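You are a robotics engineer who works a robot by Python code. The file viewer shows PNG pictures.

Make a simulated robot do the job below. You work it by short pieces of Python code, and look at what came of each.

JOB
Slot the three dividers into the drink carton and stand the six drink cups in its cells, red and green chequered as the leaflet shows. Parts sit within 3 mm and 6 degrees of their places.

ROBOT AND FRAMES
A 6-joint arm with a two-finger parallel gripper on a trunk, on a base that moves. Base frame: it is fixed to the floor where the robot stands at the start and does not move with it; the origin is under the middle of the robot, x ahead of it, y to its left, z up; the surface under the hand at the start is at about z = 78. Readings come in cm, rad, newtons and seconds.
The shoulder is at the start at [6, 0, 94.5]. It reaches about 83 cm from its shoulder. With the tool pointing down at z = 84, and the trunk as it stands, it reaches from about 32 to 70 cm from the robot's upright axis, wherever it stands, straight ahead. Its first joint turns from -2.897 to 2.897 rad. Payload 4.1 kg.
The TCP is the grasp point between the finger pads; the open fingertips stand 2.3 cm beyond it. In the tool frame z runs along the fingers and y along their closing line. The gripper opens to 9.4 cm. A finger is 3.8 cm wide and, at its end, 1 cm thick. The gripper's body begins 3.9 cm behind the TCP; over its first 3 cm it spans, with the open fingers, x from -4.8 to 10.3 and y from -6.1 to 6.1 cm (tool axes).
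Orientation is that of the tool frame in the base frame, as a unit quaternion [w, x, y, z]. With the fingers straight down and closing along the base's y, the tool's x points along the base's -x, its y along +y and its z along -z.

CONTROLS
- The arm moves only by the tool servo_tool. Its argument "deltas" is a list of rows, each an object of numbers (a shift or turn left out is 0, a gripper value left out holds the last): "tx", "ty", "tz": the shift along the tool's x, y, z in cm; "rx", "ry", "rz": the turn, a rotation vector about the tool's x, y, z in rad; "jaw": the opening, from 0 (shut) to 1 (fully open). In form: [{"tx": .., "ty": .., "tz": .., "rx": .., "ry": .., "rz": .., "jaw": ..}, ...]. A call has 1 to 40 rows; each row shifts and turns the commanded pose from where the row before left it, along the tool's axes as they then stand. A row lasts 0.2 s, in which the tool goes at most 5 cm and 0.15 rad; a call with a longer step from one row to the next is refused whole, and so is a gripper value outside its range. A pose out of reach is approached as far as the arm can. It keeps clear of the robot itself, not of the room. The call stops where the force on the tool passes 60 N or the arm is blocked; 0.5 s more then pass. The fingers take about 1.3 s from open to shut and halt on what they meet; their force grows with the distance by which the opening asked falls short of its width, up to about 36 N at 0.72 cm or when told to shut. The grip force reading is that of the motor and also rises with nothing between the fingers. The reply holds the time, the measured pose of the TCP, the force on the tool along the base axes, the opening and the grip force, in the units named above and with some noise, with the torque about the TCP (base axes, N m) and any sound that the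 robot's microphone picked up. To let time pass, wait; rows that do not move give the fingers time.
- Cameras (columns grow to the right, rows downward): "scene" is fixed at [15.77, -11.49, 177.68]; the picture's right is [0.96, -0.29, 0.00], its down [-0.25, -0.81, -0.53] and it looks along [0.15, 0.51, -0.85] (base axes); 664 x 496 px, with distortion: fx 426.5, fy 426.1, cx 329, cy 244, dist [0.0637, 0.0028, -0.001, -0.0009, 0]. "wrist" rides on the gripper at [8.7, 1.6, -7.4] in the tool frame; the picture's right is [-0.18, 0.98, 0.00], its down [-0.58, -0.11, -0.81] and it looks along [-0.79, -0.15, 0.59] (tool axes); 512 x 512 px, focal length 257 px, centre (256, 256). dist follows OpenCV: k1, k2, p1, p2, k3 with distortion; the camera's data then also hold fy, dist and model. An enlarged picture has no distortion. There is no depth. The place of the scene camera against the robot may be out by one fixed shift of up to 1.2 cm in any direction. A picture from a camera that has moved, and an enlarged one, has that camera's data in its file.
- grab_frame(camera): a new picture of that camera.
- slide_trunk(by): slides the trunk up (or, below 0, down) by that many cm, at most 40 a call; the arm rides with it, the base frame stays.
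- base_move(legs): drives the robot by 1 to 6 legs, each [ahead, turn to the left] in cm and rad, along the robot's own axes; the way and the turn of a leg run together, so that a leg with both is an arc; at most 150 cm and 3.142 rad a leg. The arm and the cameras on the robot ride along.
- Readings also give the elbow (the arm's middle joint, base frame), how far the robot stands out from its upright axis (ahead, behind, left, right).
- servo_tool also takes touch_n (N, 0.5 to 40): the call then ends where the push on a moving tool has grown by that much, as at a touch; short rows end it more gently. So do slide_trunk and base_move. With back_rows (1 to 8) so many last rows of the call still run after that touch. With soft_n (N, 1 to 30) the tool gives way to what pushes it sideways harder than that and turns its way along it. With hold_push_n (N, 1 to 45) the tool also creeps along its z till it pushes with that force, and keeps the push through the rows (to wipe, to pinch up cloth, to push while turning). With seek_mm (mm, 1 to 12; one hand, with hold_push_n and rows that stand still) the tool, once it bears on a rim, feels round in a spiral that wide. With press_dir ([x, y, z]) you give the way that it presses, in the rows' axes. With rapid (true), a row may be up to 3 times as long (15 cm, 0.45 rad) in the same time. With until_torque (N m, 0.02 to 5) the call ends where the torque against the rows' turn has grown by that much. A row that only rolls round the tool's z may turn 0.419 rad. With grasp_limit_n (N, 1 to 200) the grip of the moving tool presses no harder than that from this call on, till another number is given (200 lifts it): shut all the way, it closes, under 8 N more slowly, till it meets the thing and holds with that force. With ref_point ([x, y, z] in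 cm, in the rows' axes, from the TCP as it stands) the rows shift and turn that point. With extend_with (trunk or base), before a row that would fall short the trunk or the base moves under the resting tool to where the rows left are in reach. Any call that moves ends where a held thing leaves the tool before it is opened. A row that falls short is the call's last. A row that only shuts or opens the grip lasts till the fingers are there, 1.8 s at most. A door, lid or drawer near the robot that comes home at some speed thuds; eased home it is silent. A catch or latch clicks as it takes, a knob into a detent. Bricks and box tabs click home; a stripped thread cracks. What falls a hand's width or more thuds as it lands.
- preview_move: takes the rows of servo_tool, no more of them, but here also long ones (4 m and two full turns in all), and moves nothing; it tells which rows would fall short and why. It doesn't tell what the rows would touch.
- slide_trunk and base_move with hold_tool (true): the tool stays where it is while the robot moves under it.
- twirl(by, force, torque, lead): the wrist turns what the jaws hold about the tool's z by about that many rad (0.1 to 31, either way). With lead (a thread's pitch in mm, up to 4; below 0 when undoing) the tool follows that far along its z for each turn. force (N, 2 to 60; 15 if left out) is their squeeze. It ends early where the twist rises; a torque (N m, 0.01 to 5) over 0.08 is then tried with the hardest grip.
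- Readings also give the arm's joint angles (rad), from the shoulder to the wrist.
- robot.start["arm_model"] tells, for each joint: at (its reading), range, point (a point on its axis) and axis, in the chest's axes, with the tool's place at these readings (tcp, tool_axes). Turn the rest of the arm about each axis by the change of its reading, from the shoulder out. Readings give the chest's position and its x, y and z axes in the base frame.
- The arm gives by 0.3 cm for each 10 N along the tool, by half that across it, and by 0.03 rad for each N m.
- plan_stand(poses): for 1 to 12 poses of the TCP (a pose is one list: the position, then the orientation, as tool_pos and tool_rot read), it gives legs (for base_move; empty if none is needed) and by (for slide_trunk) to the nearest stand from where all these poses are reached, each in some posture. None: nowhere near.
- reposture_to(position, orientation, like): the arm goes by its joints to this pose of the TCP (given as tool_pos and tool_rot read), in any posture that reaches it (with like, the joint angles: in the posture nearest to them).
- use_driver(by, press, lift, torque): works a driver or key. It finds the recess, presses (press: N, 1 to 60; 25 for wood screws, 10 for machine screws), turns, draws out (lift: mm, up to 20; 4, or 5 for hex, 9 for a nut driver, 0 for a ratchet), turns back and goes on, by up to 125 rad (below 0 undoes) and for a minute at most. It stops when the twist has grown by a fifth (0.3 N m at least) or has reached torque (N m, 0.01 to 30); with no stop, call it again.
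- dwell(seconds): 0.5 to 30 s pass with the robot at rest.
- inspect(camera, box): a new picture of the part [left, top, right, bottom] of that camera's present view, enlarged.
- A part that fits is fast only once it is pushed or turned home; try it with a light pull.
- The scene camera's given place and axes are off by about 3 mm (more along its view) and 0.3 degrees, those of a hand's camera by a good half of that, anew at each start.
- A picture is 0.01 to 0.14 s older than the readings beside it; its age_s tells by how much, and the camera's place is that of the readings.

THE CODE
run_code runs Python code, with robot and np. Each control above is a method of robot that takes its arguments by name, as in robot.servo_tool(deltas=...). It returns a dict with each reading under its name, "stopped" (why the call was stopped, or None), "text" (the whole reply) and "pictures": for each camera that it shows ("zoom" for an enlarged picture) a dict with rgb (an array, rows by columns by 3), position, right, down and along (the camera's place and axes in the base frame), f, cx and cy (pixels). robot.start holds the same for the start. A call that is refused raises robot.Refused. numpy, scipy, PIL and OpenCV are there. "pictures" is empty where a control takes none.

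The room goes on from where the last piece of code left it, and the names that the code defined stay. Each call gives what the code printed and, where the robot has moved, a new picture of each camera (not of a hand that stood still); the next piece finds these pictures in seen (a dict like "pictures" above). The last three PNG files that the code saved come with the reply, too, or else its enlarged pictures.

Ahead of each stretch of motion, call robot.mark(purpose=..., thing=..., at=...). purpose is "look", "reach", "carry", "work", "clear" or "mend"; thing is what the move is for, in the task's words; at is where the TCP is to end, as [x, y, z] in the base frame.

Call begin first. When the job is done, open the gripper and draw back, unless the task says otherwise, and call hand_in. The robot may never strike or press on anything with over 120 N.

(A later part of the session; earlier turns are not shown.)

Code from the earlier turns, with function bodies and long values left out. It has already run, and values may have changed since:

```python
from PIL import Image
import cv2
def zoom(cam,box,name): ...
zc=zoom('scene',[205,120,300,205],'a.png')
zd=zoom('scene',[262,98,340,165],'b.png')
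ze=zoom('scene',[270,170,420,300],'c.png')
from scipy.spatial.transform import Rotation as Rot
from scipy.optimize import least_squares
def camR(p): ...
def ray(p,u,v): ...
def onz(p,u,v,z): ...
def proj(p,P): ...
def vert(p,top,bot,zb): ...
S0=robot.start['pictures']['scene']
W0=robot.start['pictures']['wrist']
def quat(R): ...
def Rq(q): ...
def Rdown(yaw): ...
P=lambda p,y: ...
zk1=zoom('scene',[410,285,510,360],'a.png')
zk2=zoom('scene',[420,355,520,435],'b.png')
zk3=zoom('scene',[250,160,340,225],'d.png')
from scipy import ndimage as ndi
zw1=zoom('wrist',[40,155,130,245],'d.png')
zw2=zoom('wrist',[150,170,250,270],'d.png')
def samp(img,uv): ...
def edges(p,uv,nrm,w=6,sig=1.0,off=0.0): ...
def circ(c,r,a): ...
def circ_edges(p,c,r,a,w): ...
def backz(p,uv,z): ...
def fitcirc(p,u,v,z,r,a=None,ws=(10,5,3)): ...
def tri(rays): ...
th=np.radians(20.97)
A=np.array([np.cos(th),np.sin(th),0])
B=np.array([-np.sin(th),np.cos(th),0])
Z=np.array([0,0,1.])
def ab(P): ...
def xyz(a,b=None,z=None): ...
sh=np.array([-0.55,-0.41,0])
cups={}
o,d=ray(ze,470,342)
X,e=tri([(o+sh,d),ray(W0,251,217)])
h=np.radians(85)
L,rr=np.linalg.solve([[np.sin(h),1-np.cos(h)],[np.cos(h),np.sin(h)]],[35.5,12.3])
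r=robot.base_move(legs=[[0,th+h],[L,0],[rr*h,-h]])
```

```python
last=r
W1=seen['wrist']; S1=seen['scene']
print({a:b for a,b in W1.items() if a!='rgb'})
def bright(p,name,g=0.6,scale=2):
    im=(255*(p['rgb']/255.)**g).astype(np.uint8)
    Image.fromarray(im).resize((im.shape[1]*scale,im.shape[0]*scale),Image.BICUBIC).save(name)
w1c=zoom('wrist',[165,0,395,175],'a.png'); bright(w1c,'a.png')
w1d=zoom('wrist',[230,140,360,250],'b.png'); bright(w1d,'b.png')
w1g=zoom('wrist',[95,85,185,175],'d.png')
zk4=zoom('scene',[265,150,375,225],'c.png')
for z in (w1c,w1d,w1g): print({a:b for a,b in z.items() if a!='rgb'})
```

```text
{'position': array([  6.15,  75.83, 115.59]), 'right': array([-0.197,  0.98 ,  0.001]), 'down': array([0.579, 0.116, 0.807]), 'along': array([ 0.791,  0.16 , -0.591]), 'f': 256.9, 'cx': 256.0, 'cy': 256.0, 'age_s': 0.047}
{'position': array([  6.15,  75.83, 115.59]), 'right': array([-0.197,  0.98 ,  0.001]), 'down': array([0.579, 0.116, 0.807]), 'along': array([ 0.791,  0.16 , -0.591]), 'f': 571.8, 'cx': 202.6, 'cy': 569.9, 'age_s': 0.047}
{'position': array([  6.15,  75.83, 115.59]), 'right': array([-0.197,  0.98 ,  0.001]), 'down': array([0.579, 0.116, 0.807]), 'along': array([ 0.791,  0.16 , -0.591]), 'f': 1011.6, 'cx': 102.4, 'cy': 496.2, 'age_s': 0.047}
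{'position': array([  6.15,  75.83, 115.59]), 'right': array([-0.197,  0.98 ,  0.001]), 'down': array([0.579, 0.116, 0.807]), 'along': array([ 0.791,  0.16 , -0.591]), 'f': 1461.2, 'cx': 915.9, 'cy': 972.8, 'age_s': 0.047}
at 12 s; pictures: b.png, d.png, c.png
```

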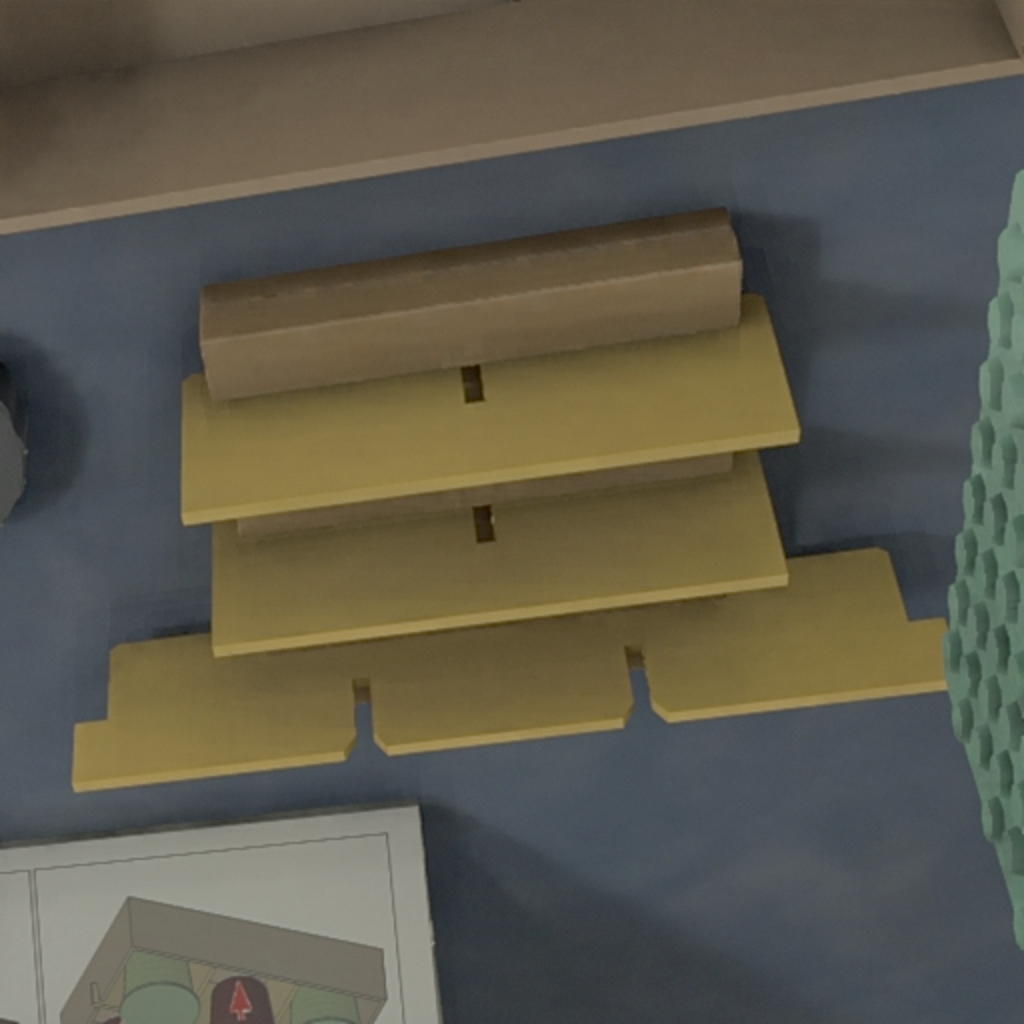

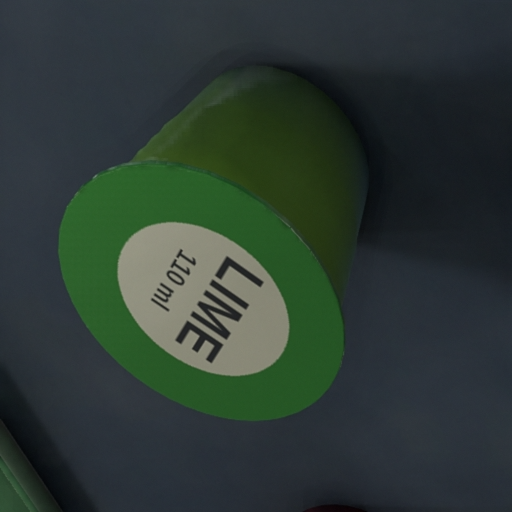

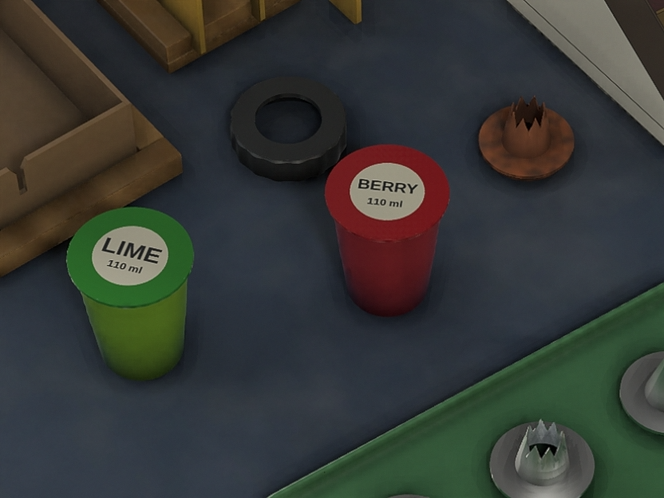

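View /workdir/runs/start0/a.png

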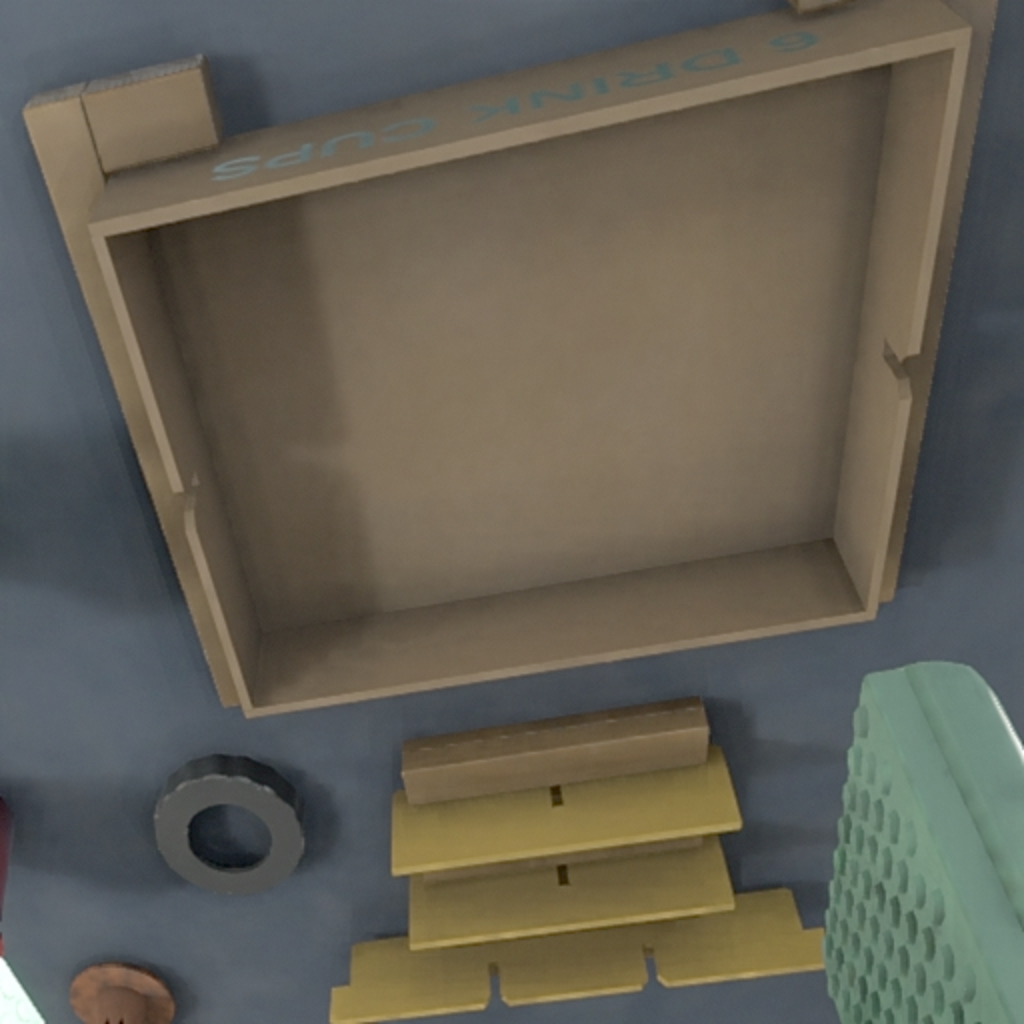

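```python
def edges(p,uv,nrm,w=6,sig=0.8,off=0.5):
    if '_f2' not in p: p['_f2']=ndi.gaussian_filter(np.sqrt(p['rgb'].astype(float)/255)*255,(sig,sig,0))
    img=p['_f2']
    t=np.arange(-w-.5,w+.51,.25)
    pts=uv[:,None,:]+t[None,:,None]*nrm[:,None,:]-off
    v=samp(img,pts); g=np.linalg.norm(v[:,4:]-v[:,:-4],axis=2); tt=t[2:-2]
    i=g.argmax(1); out=[]
    for k,j in enumerate(i):
        lo,hi=max(0,j-5),min(len(tt),j+6); ww=np.clip(g[k,lo:hi]-0.6*g[k,j],0,None)+1e-9
        out.append((tt[lo:hi]*ww).sum()/ww.sum())
    return uv+np.array(out)[:,None]*nrm, g.max(1)
pairs={'NR':((90,226),(310,376)),'NL':((971,28),(106,147)),'FL':((876,617),(321,37)),'FR':((245,717),(532,253)),'flFL':((833,540),(331,103))}
pd={'S1R':((183,521),(310,342)),'S1L':((799,432),(134,180)),'S2R':((214,651),(384,303)),'S2L':((787,577),(208,141)),'LR':((74,785),(518,319))}
obs=[(k,ray(w1c,a[0]/2,a[1]/2),ray(zc,*b)) for k,(a,b) in pairs.items()]+[(k,ray(w1d,a[0]/2,a[1]/2),ray(zd,*b)) for k,(a,b) in pd.items()]
for k,rw,(o,d) in obs:
    X,e=tri([rw,(o+sh,d)]); print(k,ab(X),np.round(e[0],3))
for z in (84.3,84.55,84.8):
    a=fitcirc(zk4,130,255,z,1.77); b=fitcirc(w1g,203,298,z,1.77); print(z,ab(a[0]+sh),a[1],ab(b[0]),b[1], fitcirc(w1g,203,298,z,2.95,a=np.linspace(-1.2,1.8,40))[1])
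cups['r3']=fitcirc(zk4,387,191,84.55,1.77)[0]+sh; print(ab(cups['r3']))
for z in (82.4,82.7,83):
    print(z,ab([onz(w1c,u/2,v/2,z) for u,v in [(90,226),(971,28),(876,617),(245,717),(105,238),(953,48),(866,609),(252,707)]])[:,:2].round(2).tolist())
```

```text
NR [40.507 59.951 82.855] 0.079
NL [40.32  79.244 83.119] 0.06
FL [53.545 79.538 82.743] 0.148
FR [53.629 59.912 82.73 ] 0.126
flFL [53.19  79.126 78.554] 0.092
S1R [60.42  63.612 83.341] 0.208
S1L [60.23  75.953 83.22 ] 0.126
S2R [64.184 63.628 83.255] 0.169
S2L [64.033 75.955 83.247] 0.123
LR [68.011 59.607 83.185] 0.154
84.3 [47.578 51.056 84.3  ] 1.7719344022601007 [47.457 50.113 84.3  ] 1.7818851488817204 2.954908257668742
84.55 [47.477 50.875 84.55 ] 1.7671896876522353 [47.34  50.261 84.55 ] 1.7676482992867062 2.93130762244499
84.8 [47.377 50.694 84.8  ] 1.7624466471453333 [47.224 50.409 84.8  ] 1.753411397813243 2.907709996585669
[59.25  46.612 84.55 ]
82.4 [[40.53, 59.84], [40.42, 79.48], [53.59, 79.6], [53.69, 59.83], [40.81, 60.1], [40.68, 79.18], [53.28, 79.26], [53.37, 60.15]]
82.7 [[40.46, 59.92], [40.35, 79.39], [53.4, 79.5], [53.5, 59.9], [40.74, 60.18], [40.61, 79.08], [53.09, 79.16], [53.19, 60.23]]
83 [[40.39, 60.0], [40.29, 79.29], [53.21, 79.4], [53.31, 59.98], [40.67, 60.26], [40.54, 78.99], [52.91, 79.07], [53.0, 60.3]]
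at 12 s; pictures: none, as the robot has not moved
```

```python
rs=[robot.grab_frame(camera='wrist') for i in range(6)]
print(rs[0].keys()); print(rs[0]['text'])
for x in rs: print(x.get('tool_pos'),x.get('tool_rot'),x['pictures']['wrist']['position'],x['pictures']['wrist']['right'],x['pictures']['wrist']['along'])
from scipy.interpolate import CubicSpline, PchipInterpolator
def Ry(deg): return Rdown(th+np.radians(deg))
def pose(r=None):
    r=last if r is None else r
    return np.array(r['tool_pos'],float),Rq(r['tool_rot'])
def rows_from(p0,R0_,ps,Rs,js=None):
    rows=[];p,R=p0,R0_
    for i,(q,Q) in enumerate(zip(ps,Rs)):
        t=R.T@(q-p); w=Rot.from_matrix(R.T@Q).as_rotvec()
        d=dict(tx=float(t[0]),ty=float(t[1]),tz=float(t[2]),rx=float(w[0]),ry=float(w[1]),rz=float(w[2]))
        if js is not None and js[i] is not None: d['jaw']=float(js[i])
        rows.append(d);p,R=q,Q
    return rows
def path(wps,Rend=None,gap=None,v=3.5,w=0.12,rspan=(0,1),jat=0.0,start=None,nmin=2):
    """smooth path through table-frame waypoints"""
    p0,R0_=pose() if start is None else start
    Rend=R0_ if Rend is None else Rend
    P=np.array([ab(p0)]+[np.array(x,float) for x in wps])
    s=np.r_[0,np.cumsum(np.linalg.norm(np.diff(P,axis=0),axis=1)+1e-6)]
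    f=PchipInterpolator(s,P); ss=np.linspace(0,s[-1],600); Q=f(ss)
    arc=np.r_[0,np.cumsum(np.linalg.norm(np.diff(Q,axis=0),axis=1))]+1e-9*np.arange(600)
    rv=Rot.from_matrix(Rend@R0_.T).as_rotvec()
    u=np.clip((arc/arc[-1]-rspan[0])/(rspan[1]-rspan[0]),0,1); u=0.5*u+0.5*u*u*(3-2*u)
    cost=np.r_[0,np.cumsum(np.maximum(np.diff(arc)/v,np.diff(u)*np.linalg.norm(rv)/w))]
    T=cost[-1]; ramp=min(2.5,T); n=max(nmin,int(np.ceil(T+ramp)))
    sp=np.minimum(1,np.minimum((np.arange(n)+.5)/ramp,(n-np.arange(n)-.5)/ramp)); c=np.cumsum(sp)/sp.sum()*T
    ps=[xyz(*[np.interp(x,cost,Q[:,k]) for k in range(3)]) for x in c]
    Rs=[Rot.from_rotvec(rv*np.interp(x,cost,u)).as_matrix()@R0_ for x in c]
    js=None if gap is None else [gap/9.4 if i>=jat*n else None for i in range(n)]
    return rows_from(p0,R0_,ps,Rs,js)
def show(r):
    p,R=pose(r); e=Rot.from_matrix(R@Ry(0).T).as_euler('ZYX',degrees=True)
    Rt=np.c_[A,B,Z]; zt=Rt.T@R[:,2]
    print('t',r['time_s'],'stop',r['stopped'],'abz',ab(p).round(2),'yaw %.2f'%e[0],'zaxis(a,b) deg',np.degrees(zt[:2]).round(2),'F',ab(r['force']).round(1),'T',ab(r['wrist_torque']).round(2),'gap',r['finger_gap'],r['finger_force'])
    ex=[l for l in r['text'].split('\n') if l.split(':')[0] not in ('time_s','tool_pos','tool_rot','force','wrist_torque','finger_gap','finger_force','joint angles','elbow','trunk travel left (down, up)','robot x, y, heading','stands out','chest position','chest axes')]
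    if ex: print('  ',ex)
def go(rows,**k):
    global last
    last=robot.servo_tool(deltas=rows,**k); show(last); return last
show(last)
rows=path([(58,69,99.5),(68.1,69.8,90)],Ry(90),gap=2.2)
print(len(rows)); print(robot.preview_move(deltas=rows)['text'])
```

```text
dict_keys(['stopped', 'text', 'taken', 'pictures'])
taken
None None [  6.15  75.83 115.59] [-0.197  0.98   0.001] [ 0.791  0.16  -0.591]
None None [  6.15  75.83 115.59] [-0.197  0.98   0.001] [ 0.791  0.16  -0.591]
None None [  6.15  75.83 115.59] [-0.197  0.98   0.001] [ 0.791  0.16  -0.591]
None None [  6.15  75.83 115.59] [-0.197  0.98   0.001] [ 0.791  0.16  -0.591]
None None [  6.15  75.83 115.59] [-0.197  0.98   0.001] [ 0.791  0.16  -0.591]
None None [  6.15  75.83 115.59] [-0.197  0.98   0.001] [ 0.791  0.16  -0.591]
t 12.0 stop None abz [ 41.63  67.21 108.07] yaw 1.04 zaxis(a,b) deg [0.02 0.11] F [-0.6  0.3  0.8] T [-0.02 -0.02  0.  ] gap 9.38 0.0
16
every row is in reach
at 12 s; pictures: scene, wrist
```

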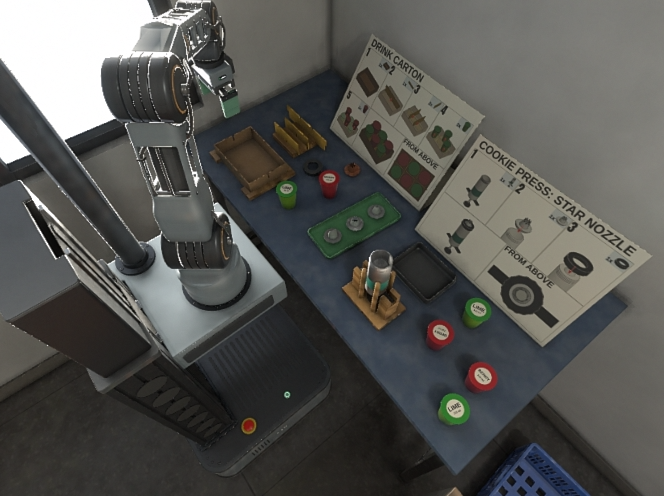

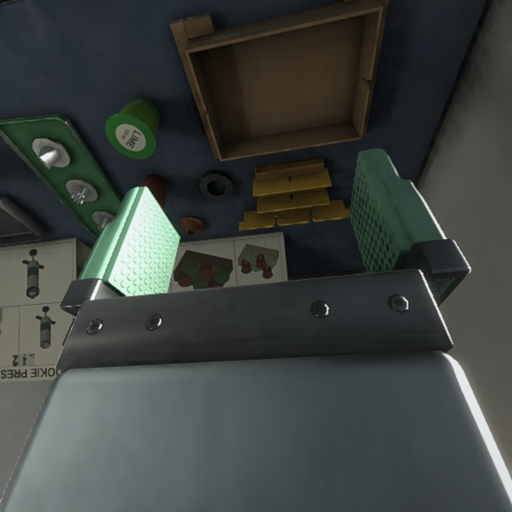

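```python
def grab(box,cam='wrist'):
    return robot.inspect(camera=cam,box=box)['pictures']['zoom']
V1=[grab(b) for b in ([170,20,270,120],[180,80,280,180],[300,0,400,100],[300,70,400,170])]
F1=[grab(b) for b in ([60,170,210,320],[330,135,480,285])]
V1+= [w1c,w1d]; pose1=pose()
robot.mark(purpose='reach',thing='long divider',at=list(xyz(68.1,69.8,83.3)))
go(path([(58,69,99.5),(68.1,69.7,89.5)],Ry(90),gap=2.2))
pose2=pose()
w2=grab([100,0,400,300]); bright(w2,'a.png')
```

```text
t 15.8 stop None abz [68.1  69.64 89.41] yaw 90.06 zaxis(a,b) deg [ 0.04 -0.25] F [ 0.6 -0.2  0.2] T [ 0.03  0.01 -0.03] gap 2.27 0.1
   ["joints allow a turn about the tool's z of: [3.84, -1.92]"]
at 16 s; pictures: scene, wrist, a.png
```

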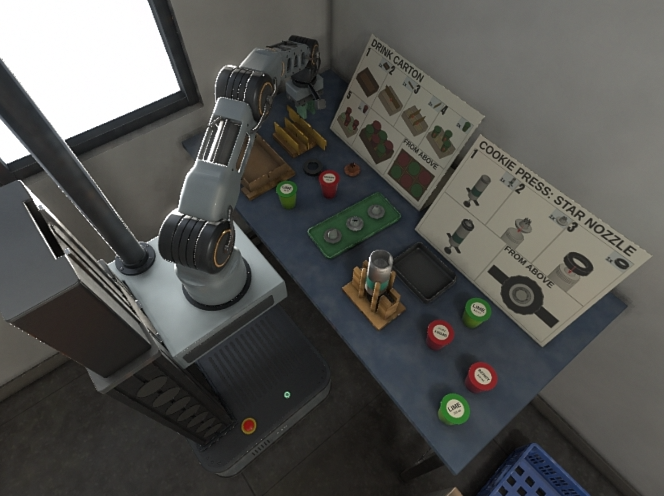

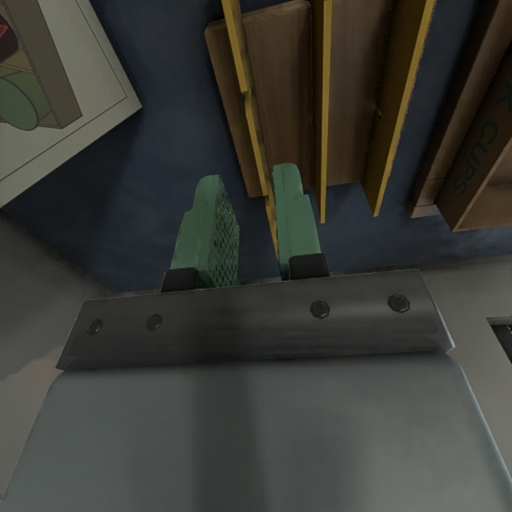

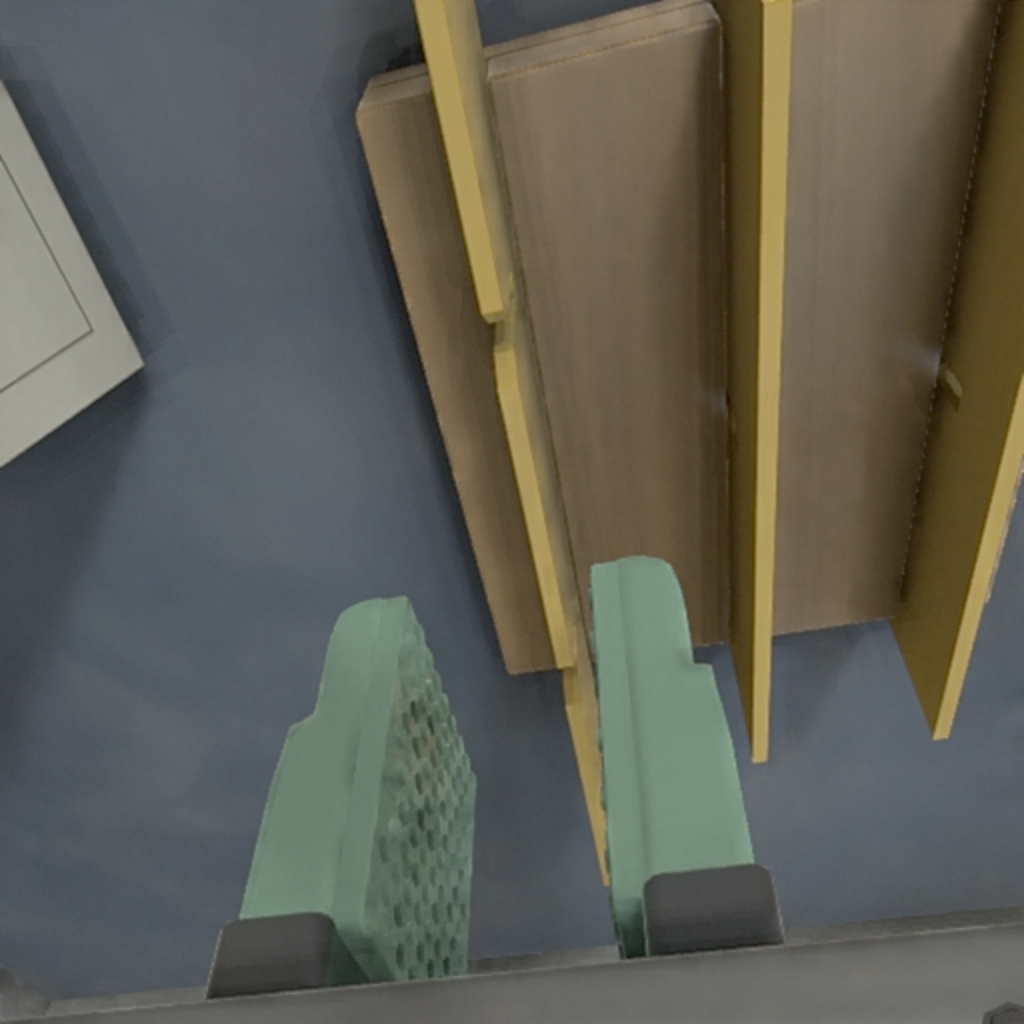

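```python
V2=[grab(b) for b in ([190,0,340,150],[230,120,400,290],[300,0,450,150],[390,100,512,240])]
F2=[grab(b) for b in ([150,165,280,295],[240,155,370,285])]
def br(p,g=0.6): return (255*(p['rgb']/255.)**g).astype(np.uint8)
def grid(ps,name,g=0.6):
    ims=[br(p,g) if isinstance(p,dict) else p for p in ps]
    while len(ims)%2: ims.append(np.zeros_like(ims[0]))
    Image.fromarray(np.vstack([np.hstack(ims[i:i+2]) for i in range(0,len(ims),2)])).save(name)
grid(F1+F2,'a.png'); grid(V2,'b.png'); grid(V1[:4],'c.png')
for p,ps in ((W1,pose1),(seen['wrist'],pose2),(W0,pose(robot.start))):
    print(ps[1].T@(p['position']-ps[0]), (ps[1].T@camR(p)).T.round(4).tolist())
```

```text
[ 8.721  1.568 -7.52 ] [[-0.1845, 0.9828, 0.0009], [-0.5805, -0.1082, -0.807], [-0.7931, -0.1494, 0.5905]]
[ 8.727  1.763 -7.302] [[-0.185, 0.9827, -0.0021], [-0.5803, -0.111, -0.8068], [-0.7931, -0.148, 0.5909]]
[ 8.65  1.69 -7.58] [[-0.1838, 0.983, 0.0002], [-0.5814, -0.1086, -0.8063], [-0.7925, -0.1483, 0.5915]]
at 16 s; pictures: a.png, b.png, c.png
```

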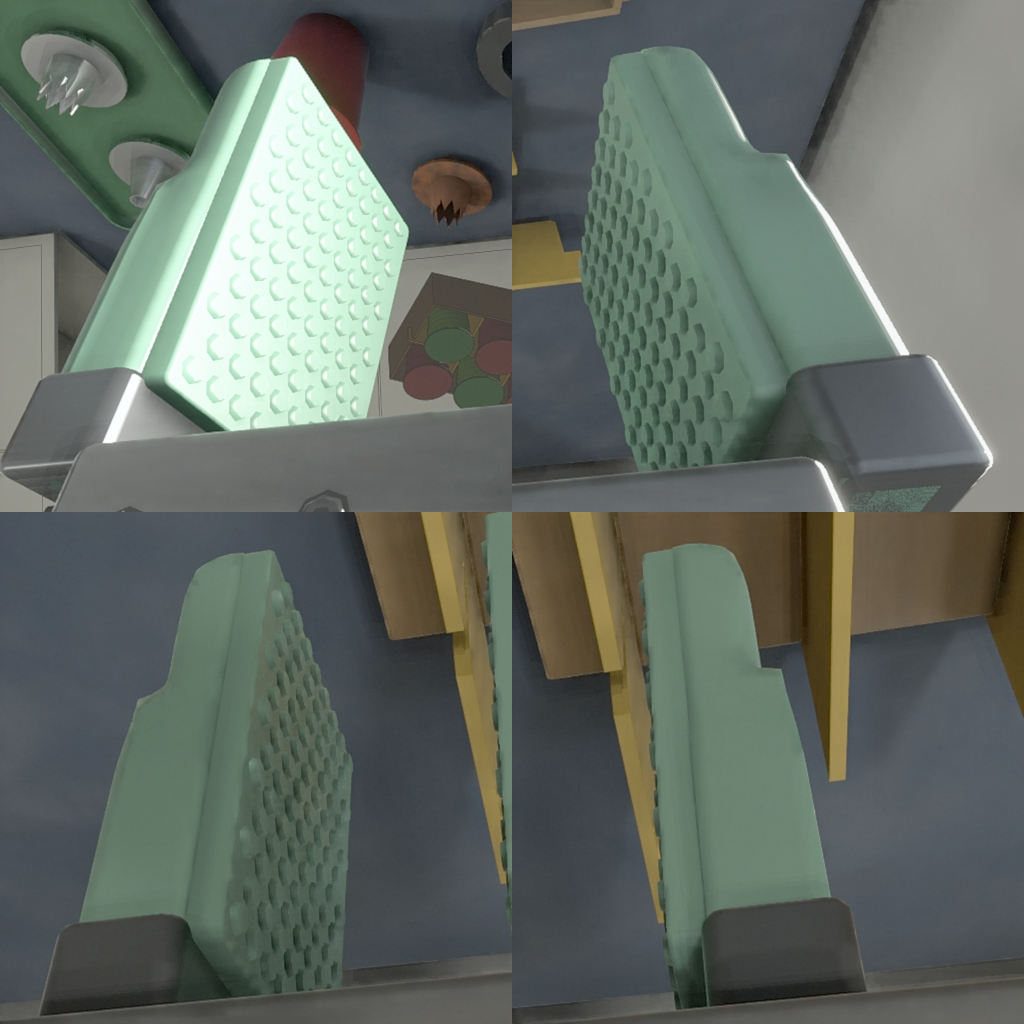

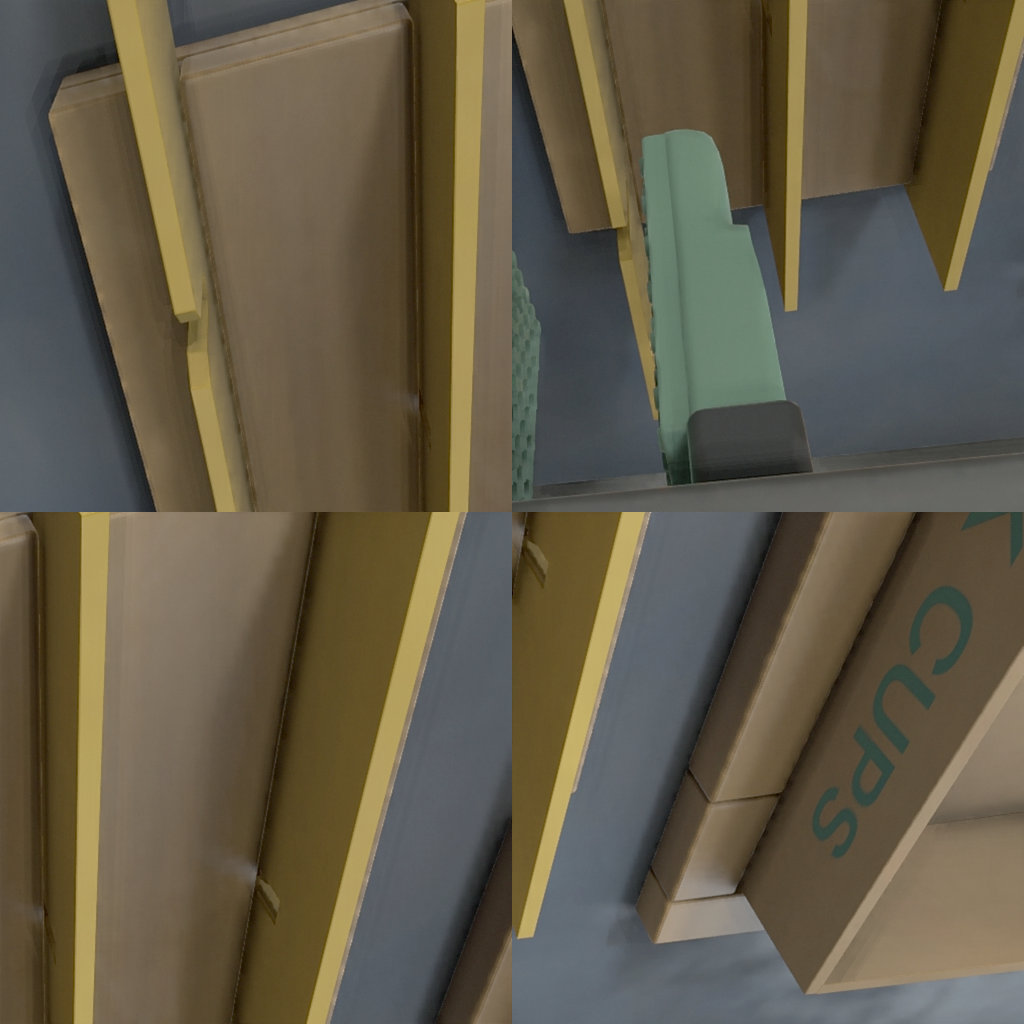

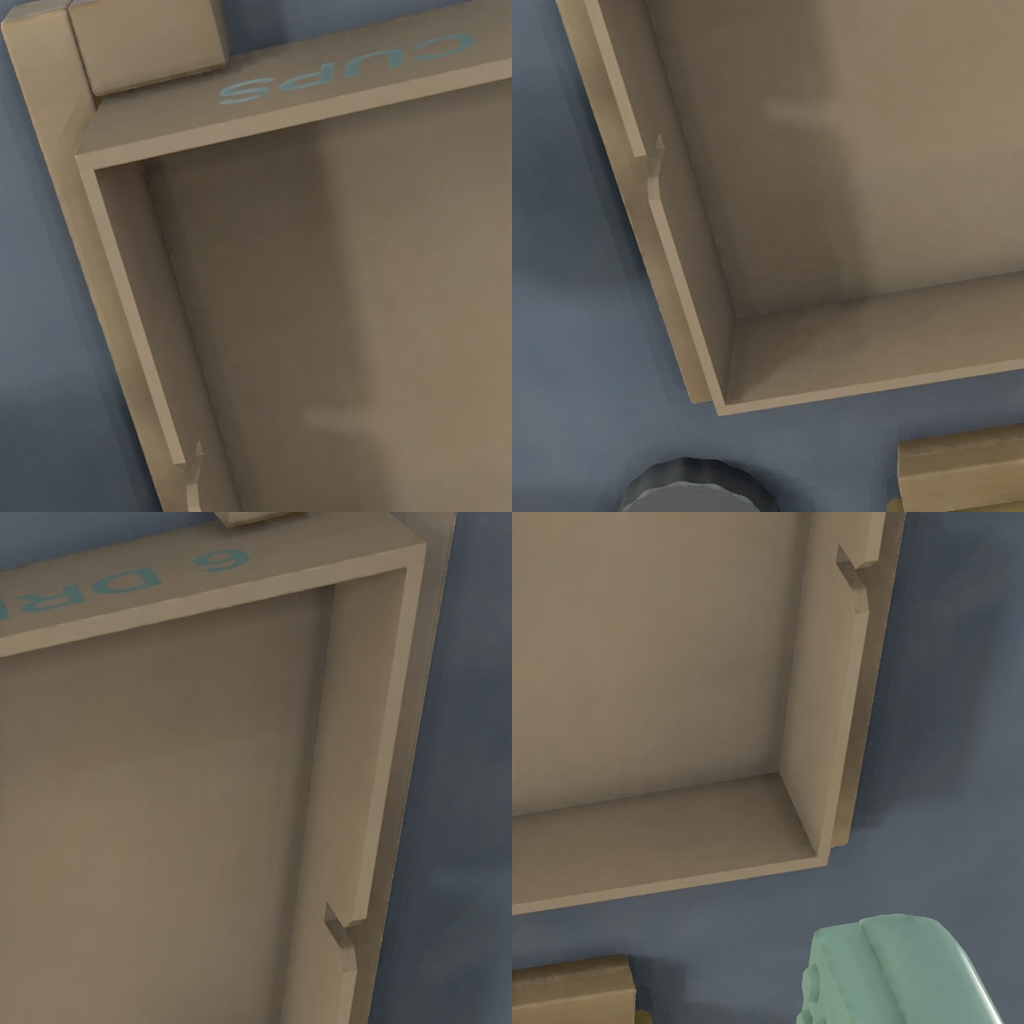

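```python
print(last['text']); print(last['pictures'].keys())
print('cam',V2[0]['position'])
for i in range(4):
    r=robot.dwell(seconds=0.5); g=robot.grab_frame(camera='wrist')['pictures']['wrist']; ps=pose(r)
    print(r['tool_pos'],r['tool_rot'],r['joint angles'],r['chest position'],g['position'],g['right'],g['along'],ps[1].T@(g['position']-ps[0]))
```

```text
time_s: 15.8
tool_pos: [38.67, 89.4, 89.41]
tool_rot: [0.001, 0.824, -0.566, 0.002]
force: [0.6, 0.0, 0.2]
wrist_torque: [0.02, 0.02, -0.03]
finger_gap: 2.27
finger_force: 0.1
joint angles: [-0.571, 1.005, 0.0, 1.005, -0.003, 1.134, -0.981]
elbow: [19.88, 63.47, 117.97]
joints allow a turn about the tool's z of: [3.84, -1.92]
trunk travel left (down, up): [-47.4, 11.6]
robot x, y, heading: [-1.98, 38.04, 0.379]
stands out: [62.0, 25.5, 37.8, 26.8]
chest position: [-1.78, 38.01, 104.35]
chest axes: [[0.9273, 0.3742, 0.0], [-0.3742, 0.9273, -0.0001], [-0.0001, 0.0001, 1.0]]
dict_keys([])
cam [40.14 80.65 96.75]
[38.69, 89.41, 89.45] [0.001, 0.824, -0.567, 0.002] [-0.571, 1.005, 0.0, 1.004, -0.003, 1.136, -0.981] [-1.78, 38.01, 104.35] [40.16 80.65 96.79] [-0.984 -0.179  0.001] [-0.144  0.791 -0.594] [ 8.739  1.753 -7.302]
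[38.69, 89.41, 89.46] [0.001, 0.824, -0.567, 0.002] [-0.571, 1.005, 0.0, 1.004, -0.003, 1.136, -0.981] [-1.77, 38.01, 104.35] [40.16 80.65 96.79] [-0.984 -0.179  0.001] [-0.144  0.791 -0.594] [ 8.739  1.753 -7.292]
[38.69, 89.41, 89.46] [0.001, 0.824, -0.567, 0.002] [-0.571, 1.005, 0.0, 1.004, -0.003, 1.136, -0.981] [-1.77, 38.01, 104.35] [40.16 80.65 96.79] [-0.984 -0.179  0.001] [-0.144  0.791 -0.594] [ 8.739  1.753 -7.292]
[38.69, 89.41, 89.45] [0.001, 0.824, -0.567, 0.002] [-0.571, 1.005, 0.0, 1.004, -0.003, 1.136, -0.981] [-1.78, 38.01, 104.35] [40.16 80.65 96.79] [-0.984 -0.179  0.001] [-0.144  0.791 -0.594] [ 8.739  1.753 -7.302]
at 18 s; pictures: scene, wrist
```

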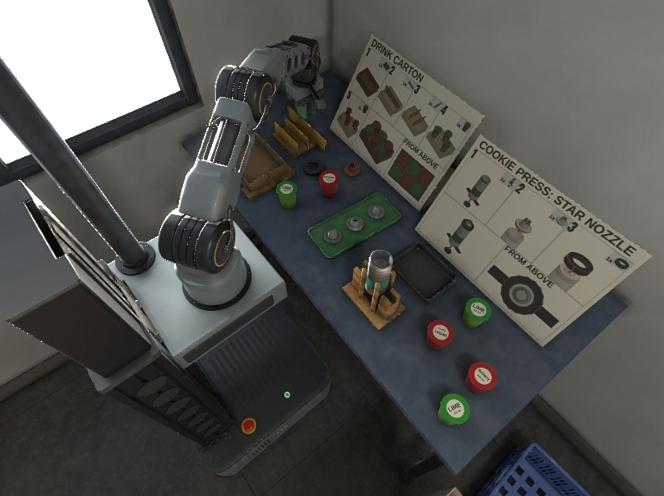

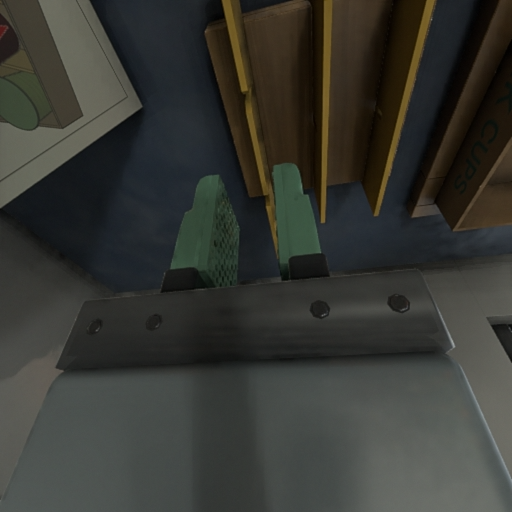

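```python
last=r
RC=np.array([[-0.1845,0.9828,0.0],[-0.581,-0.109,-0.8066],[-0.7928,-0.1488,0.591]]).T
u_,s_,vt_=np.linalg.svd(RC); RC=u_@vt_
def toolcam(p,c,Rc=None):
    Rc=RC if Rc is None else Rc
    return dict(rgb=p['rgb'],position=np.array(c,float),right=Rc[:,0],down=Rc[:,1],along=Rc[:,2],f=p['f'],cx=p['cx'],cy=p['cy'])
feats={'seam':[(F1[0],-1,9.38,(270,59)),(F2[0],-1,2.27,(244,41)),(F1[1],1,9.38,(128,50)),(F2[1],1,2.27,(161,35))],
 'step':[(F2[0],-1,2.27,(138,190)),(F1[1],1,9.38,(274,155)),(F2[1],1,2.27,(269,158))],
 'near':[(F1[0],-1,9.38,(294,58)),(F2[0],-1,2.27,(273,39)),(F1[1],1,9.38,(99,58)),(F2[1],1,2.27,(131,42))],
 'far':[(F1[0],-1,9.38,(409,234)),(F2[0],-1,2.27,(352,253))]}
def res(x):
    out=[]; Rc=Rot.from_rotvec(x[1:4]).as_matrix()@RC
    for i,(k,ob) in enumerate(feats.items()):
        X=x[4+3*i:7+3*i]
        for p,s,g,uv in ob:
            out+=list(proj(toolcam(p,[8.7,x[0],-7.4],Rc),[X[0],s*(g/2+X[1]),X[2]])[0]-uv)
    return np.r_[out,x[1:4]/0.003]
s=least_squares(res,[1.6,0,0,0]+[1.9,.3,2.3,1.9,1.2,1,1.9,0,2.3,-1.9,0,2.3]); print(s.x[:4],s.x[4:].reshape(-1,3),s.fun.round(1))
# coarse points from two hand views
w2p=w2
for k,(a,b) in {'S1L':((799,432),(941,739)),'S2L':((787,577),(760,761))}.items():
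    X,e=tri([ray(w1d,a[0]/2,a[1]/2),ray(w2,b[0]/2,b[1]/2)]); print(k,ab(X),e)
X,e=tri([ray(V1[3],828-512,866-512),ray(V2[3],807-512,993-512)]); print('FL',ab(X),e)
X,e=tri([ray(w1d,214/2,651/2),ray(V2[0],470,2)]); print('S2R',ab(X),e)
```

```text
[ 1.693 -0.003  0.     0.002] [[ 2.054  0.413  2.312]
 [ 2.053  1.309  0.098]
 [ 2.016  0.081  2.314]
 [-1.649  0.045  2.263]] [ 0.2  0.4 -0.3 -0.2 -0.  -0.3 -0.1  0.2  0.2 -0.4  0.2 -0.1  0.1  0.4 -0.  -0.2 -0.2 -0.2 -0.3 -0.8  0.2  1.  -0.4 -3.   0.3  2.5 -0.9  0.   0.5]
S1L [60.132 75.903 83.126] [np.float64(0.020397839246710927), np.float64(0.02039783924668899)]
S2L [63.974 75.905 83.109] [np.float64(0.027957547836991066), np.float64(0.027957547836941172)]
FL [53.427 79.437 82.685] [np.float64(0.08357604494617481), np.float64(0.08357604494617746)]
S2R [64.051 63.538 83.138] [np.float64(0.04564716091199265), np.float64(0.0456471609119565)]
at 18 s; pictures: none, as the robot has not moved
```

```python
CT=np.array([8.53,1.69,-7.42])
def tcp_from(p):
    Rt=camR(p)@RC.T; return np.array(p['position'])-Rt@CT,Rt
RT=np.c_[A,B,Z]
def T2(a,b,z,yaw=0,lean=0,pitch=0):
    R=Rot.from_euler('ZYX',[yaw,lean,pitch]).as_matrix(); o=np.array([a,b,z])
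    return lambda q:(o+np.array(q,float)@R.T)@RT.T
def corr(p,c):
    R=Rot.from_rotvec(c[3:6]).as_matrix()@camR(p)
    return dict(position=np.array(p['position'])+c[:3],right=R[:,0],down=R[:,1],along=R[:,2],f=p['f'],cx=p['cx'],cy=p['cy'])
def fit_edges(model,x0,views,prior,ws=(5,3,2),gmin=2.0,n=14,verbose=True,fs=0.5):
    """model(x)->dict name->(P0,P1); views: list of (pic,names,camfun(x) or None, mask fn or None)"""
    x=dict(x0); keys=list(prior)
    for w in ws:
        M=model(x); obs=[]
        for vi,(p,names,cf,mask) in enumerate(views):
            q=cf(p,x) if cf else p; H,Wd=p['rgb'].shape[:2]
            for nm in names:
                P0,P1=M[nm]; t=np.linspace(0.08,0.92,n*3)[:,None]; PP=P0+(P1-P0)*t
                if (((PP-q['position'])@q['along'])<1).any(): continue
                uv=proj(q,PP); d=uv[-1]-uv[0]; ln=np.linalg.norm(d); d/=ln
                ok=(uv[:,0]>6)&(uv[:,0]<Wd-6)&(uv[:,1]>6)&(uv[:,1]<H-6)
                if mask is not None: ok&=mask(p,uv)
                uv=uv[ok][::max(1,int(3*n*4/max(ln,4)))]
                if len(uv)<1: continue
                e,g=edges(p,uv,np.tile([d[1],-d[0]],(len(uv),1)),w); e=e[g>gmin]
                if len(e): obs.append((vi,nm,e))
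        def f(v,det=False):
            y=dict(x); y.update(zip(keys,v)); M=model(y); out=[]
            qs=[cf(p,y) if cf else p for p,_,cf,_ in views]
            for vi,nm,e in obs:
                q=qs[vi]; R=camR(q); a0,a1=[(P-q['position'])@R for P in M[nm]]; l=np.cross(a0,a1); l/=np.hypot(l[0],l[1])
                out.append((e[:,0]-q['cx'])*l[0]+(e[:,1]-q['cy'])*l[1]+l[2]*q['f'])
            if det: return out
            return np.r_[np.concatenate(out),[(y[k]-x0[k])/prior[k]*fs for k in keys]]
        rho=lambda z: None
        m=sum(len(o[2]) for o in obs)
        def fr(v):
            r=f(v); r[:m]=np.sign(r[:m])*fs*np.sqrt(np.log1p((r[:m]/fs)**2))*0.5; return r
        s=least_squares(fr,[x[k] for k in keys],x_scale=[prior[k] for k in keys]); x.update(zip(keys,s.x))
    if verbose:
        dd=f(s.x,True); print(' '.join('%d%s:%d/%.1f'%(o[0],o[1],len(d),np.median(d)) for o,d in zip(obs,dd) if abs(np.median(d))>0.5)); print('n',m,'med',np.median(abs(np.concatenate(dd))).round(2))
    return x
def overlay(p,M,q=None,names=None,g=0.6,sc=1):
    q=p if q is None else q; im=br(p,g).copy()
    if sc!=1: im=cv2.resize(im,None,fx=sc,fy=sc,interpolation=cv2.INTER_CUBIC)
    for nm in (names or M):
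        PP=np.array(M[nm])
        if (((PP-q['position'])@q['along'])<1).any(): continue
        uv=proj(q,PP)*sc-0.5
        if abs(uv).max()>2e4: continue
        cv2.line(im,tuple((uv[0]*16).astype(int).tolist()),tuple((uv[1]*16).astype(int).tolist()),(255,0,0),1,cv2.LINE_AA,4)
    return im
def carton_edges(x):
    T=T2(x['ca'],x['cb'],x['cz'],x['cy']); W,L,t=x['W']/2,x['L']/2,x['t']; M={}
    for s,nm in ((-1,'N'),(1,'F')):
        M['c%so'%nm]=T([[s*W,-L,0],[s*W,L,0]]); M['c%si'%nm]=T([[s*(W-t),-L+t,0],[s*(W-t),L-t,0]])
    for s,nm in ((-1,'R'),(1,'L')):
        for s2,n2 in ((-1,'n'),(1,'f')):
            M['c%so%s'%(nm,n2)]=T([[s2*.5,s*L,0],[s2*W,s*L,0]]); M['c%si%s'%(nm,n2)]=T([[s2*.5,s*(L-t),0],[s2*(W-t),s*(L-t),0]])
    M['cfloorF']=T([[W-t,-L+t,-x['D']],[W-t,L-t,-x['D']]]); M['cfloorL']=T([[-W+t,L-t,-x['D']],[W-t,L-t,-x['D']]])
    M['cvFLi']=T([[W-t,L-t,0],[W-t,L-t,-x['D']]]); M['cvFLo']=T([[W,L,0],[W,L,-2.5]])
    return M
def div_edges(T,k,Ln,t,H,long=False,pitch=3.2):
    M={};l=Ln/2;h=t/2
    segs=[(-l,-pitch-.5),(-pitch+.5,pitch-.5),(pitch+.5,l)] if long else [(-l,l)]
    for i,(u,v) in enumerate(segs):
        M[k+'n%d'%i]=T([[-h,u,0],[-h,v,0]]); M[k+'f%d'%i]=T([[h,u,0],[h,v,0]])
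    for s,nm in ((-1,'R'),(1,'L')):
        M[k+'e'+nm]=T([[-h,s*l,0],[h,s*l,0]])
        M[k+'vn'+nm]=T([[-h,s*l,0],[-h,s*l,-(1.3 if long else H-.3)]]); M[k+'vf'+nm]=T([[h,s*l,0],[h,s*l,-(1.3 if long else H-.3)]])
    return M
def model0(x):
    M=carton_edges(x)
    for k in ('S1','S2','LD'):
        M.update(div_edges(T2(x[k+'a'],x[k+'b'],x['dz'],x[k+'y'],x[k+'l']),k,x['LL'] if k=='LD' else x['SL'],x['dt'],4.3,k=='LD'))
    return M
x0=dict(ca=46.93,cb=69.67,cz=82.72,cy=0.006,W=13.04,L=19.52,t=0.3,D=4.2,dz=83.12,dt=0.3,SL=12.37,LL=20.6,
 S1a=60.25,S1b=69.72,S1y=0.008,S1l=0,S2a=64.05,S2b=69.72,S2y=0.008,S2l=0,LDa=67.9,LDb=69.72,LDy=0.008,LDl=0)
M=model0(x0)
grid([overlay(p,M) for p in [w1c,w1d,V2[0],V2[1]]],'a.png')
```

```text
at 18 s; pictures: a.png
```

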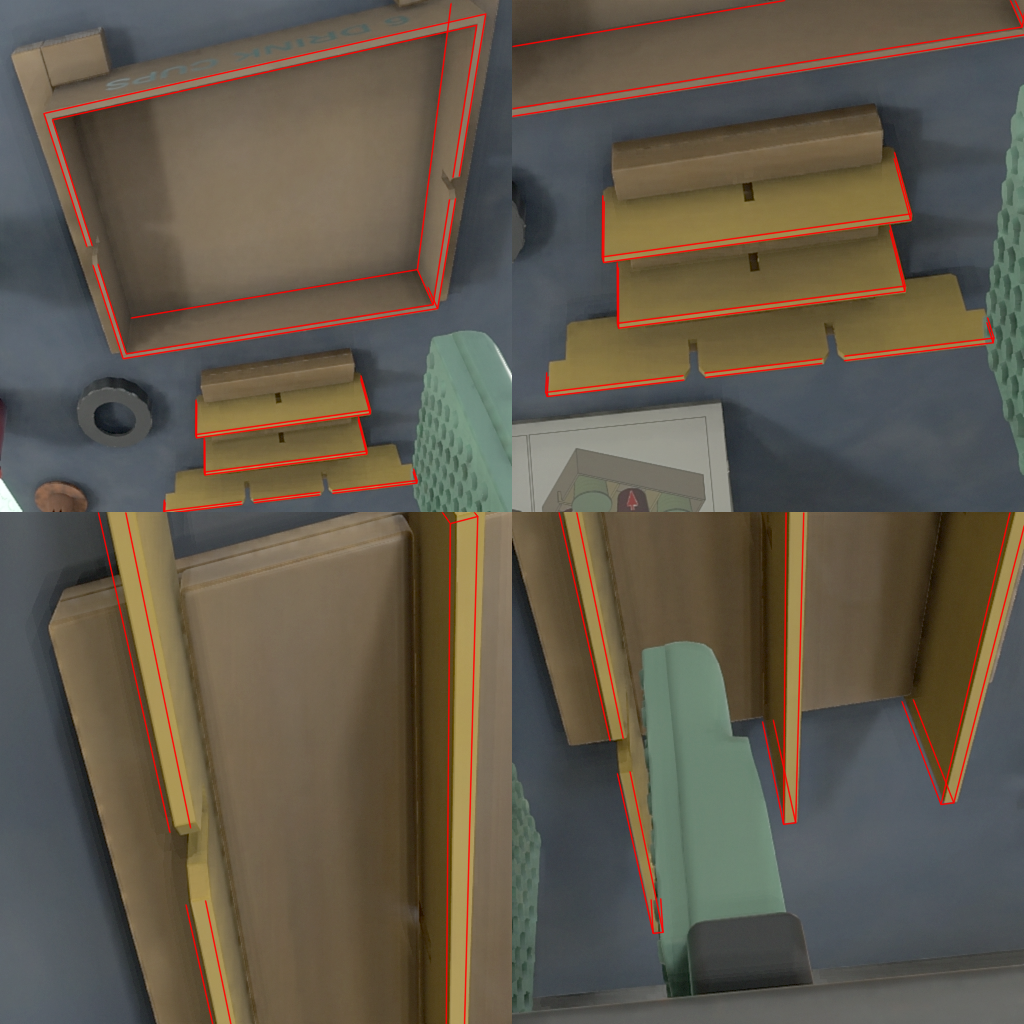

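```python
def cv_(tag): 
    return lambda p,x: corr(p,np.array([x[tag+str(i)] for i in range(6)]))
def addcam(x,pr,tag,sp,sr,init=(0,0,0)):
    for i in range(6): x[tag+str(i)]=init[i] if i<3 else 0.; pr[tag+str(i)]=sp if i<3 else sr
def mountcam(p,x):
    Rt=camR(p)@RC.T
    return corr(p,np.r_[Rt@np.array([x['m0'],x['m1'],x['m2']]),Rt@np.array([x['m3'],x['m4'],x['m5']])])
x0.update(LDa=67.82,S2a=64.02,S1a=60.21)
pr={k:(0.02 if k[-1] in 'yl' else 0.5) for k in x0}
addcam(x0,pr,'s',1.0,0.006,(-0.55,-0.6,0.1)); addcam(x0,pr,'u',0.12,0.003)
ctop=[k for k in M if k[0]=='c' and k[1] in 'NFRL']
dtop=[k for k in M if k[:2] in('S1','S2','LD') and k[2] in 'nf']
views=[(p,ctop+['cfloorF','cvFLi'],cv_('u'),None) for p in V1[:4]]
views+=[(w1d,dtop+['S1vnR','S1vfL','S1vnL','LDvnR'][:1]+['S1vnL','LDvnR','S1eR','S1eL','S2eR','S2eL'],cv_('u'),None)]
views+=[(V2[0],[k for k in dtop],None,None),(V2[1],['S1n0','S1f0','S2n0','S2f0','LDn1','LDf1','LDf2','S1eL','S2eL','LDeL','S1vfL','S2vfL'],None,None),(V2[2],['S1n0','S1f0','S2n0','S2f0'],None,None),(V2[3],['cFo','cFi','cLof','cLif','cvFLo'],None,None)]
views+=[(zc,ctop+['cvFLi'],cv_('s'),None),(zd,dtop+['S1vnL','S2vnL','LDvnL','S1vfR','S2vfR','LDvfR'],cv_('s'),None)]
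# coarse scene alignment from corner points
def f(v):
    c=np.r_[v]; out=[]
    for nm,uv in (('cNo',[(310,376),(106,147)]),('cFo',[(532,253),(321,37)])): out+=list((proj(corr(zc,c),M[nm])-uv).ravel())
    for nm,uv in (('S1n0',[(305,343),(134,180)]),('S2n0',[(382,304),(208,141)])): out+=list((proj(corr(zd,c),M[nm])-uv).ravel())
    return np.r_[out,(c[:3]-[-.55,-.41,0])/0.5,c[3:]/0.005]
s=least_squares(f,np.zeros(6)); print(s.x,s.fun.round(1))
for i in range(6): x0['s%d'%i]=s.x[i]
x1=fit_edges(model0,x0,views,pr,ws=(3,2.5,2))
print({k:round(float(v),3) for k,v in x1.items()})
M1=model0(x1)
grid([overlay(V1[3],M1,cv_('u')(V1[3],x1)),overlay(w1d,M1,cv_('u')(w1d,x1)),overlay(V2[0],M1),overlay(V2[1],M1)],'a.png')
Image.fromarray(np.vstack([overlay(zc,M1,cv_('s')(zc,x1)),overlay(zd,M1,cv_('s')(zd,x1))])).save('b.png')
print('tcp by camera',ab(tcp_from(V2[0])[0]))
```

```text
[-0.057 -0.348 -0.485  0.001  0.006  0.   ] [ 1.  -0.4  1.1  0.  -1.6 -2.9 -1.4 -0.7  1.8  3.6 -1.2 -0.6  0.6  0.6 -0.7 -0.5  1.   0.1 -1.   0.1  1.3  0.1]
3cvFLi:21/-0.6 8cFi:15/0.5 8cvFLo:21/0.9 9cLif:42/-1.5
n 2710 med 0.09
{'ca': 46.923, 'cb': 69.583, 'cz': 82.67, 'cy': 0.004, 'W': 13.147, 'L': 19.596, 't': 0.292, 'D': 4.502, 'dz': 83.174, 'dt': 0.304, 'SL': 12.366, 'LL': 20.481, 'S1a': 60.186, 'S1b': 69.63, 'S1y': 0.005, 'S1l': 0.004, 'S2a': 64.004, 'S2b': 69.642, 'S2y': 0.005, 'S2l': 0.005, 'LDa': 67.821, 'LDb': 69.679, 'LDy': 0.004, 'LDl': -0.02, 's0': -0.034, 's1': -0.612, 's2': -0.868, 's3': 0.003, 's4': 0.002, 's5': 0.004, 'u0': 0.028, 'u1': -0.046, 'u2': 0.044, 'u3': -0.002, 'u4': 0.001, 'u5': -0.0}
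tcp by camera [68.019 69.446 89.295]
at 18 s; pictures: a.png, b.png
```

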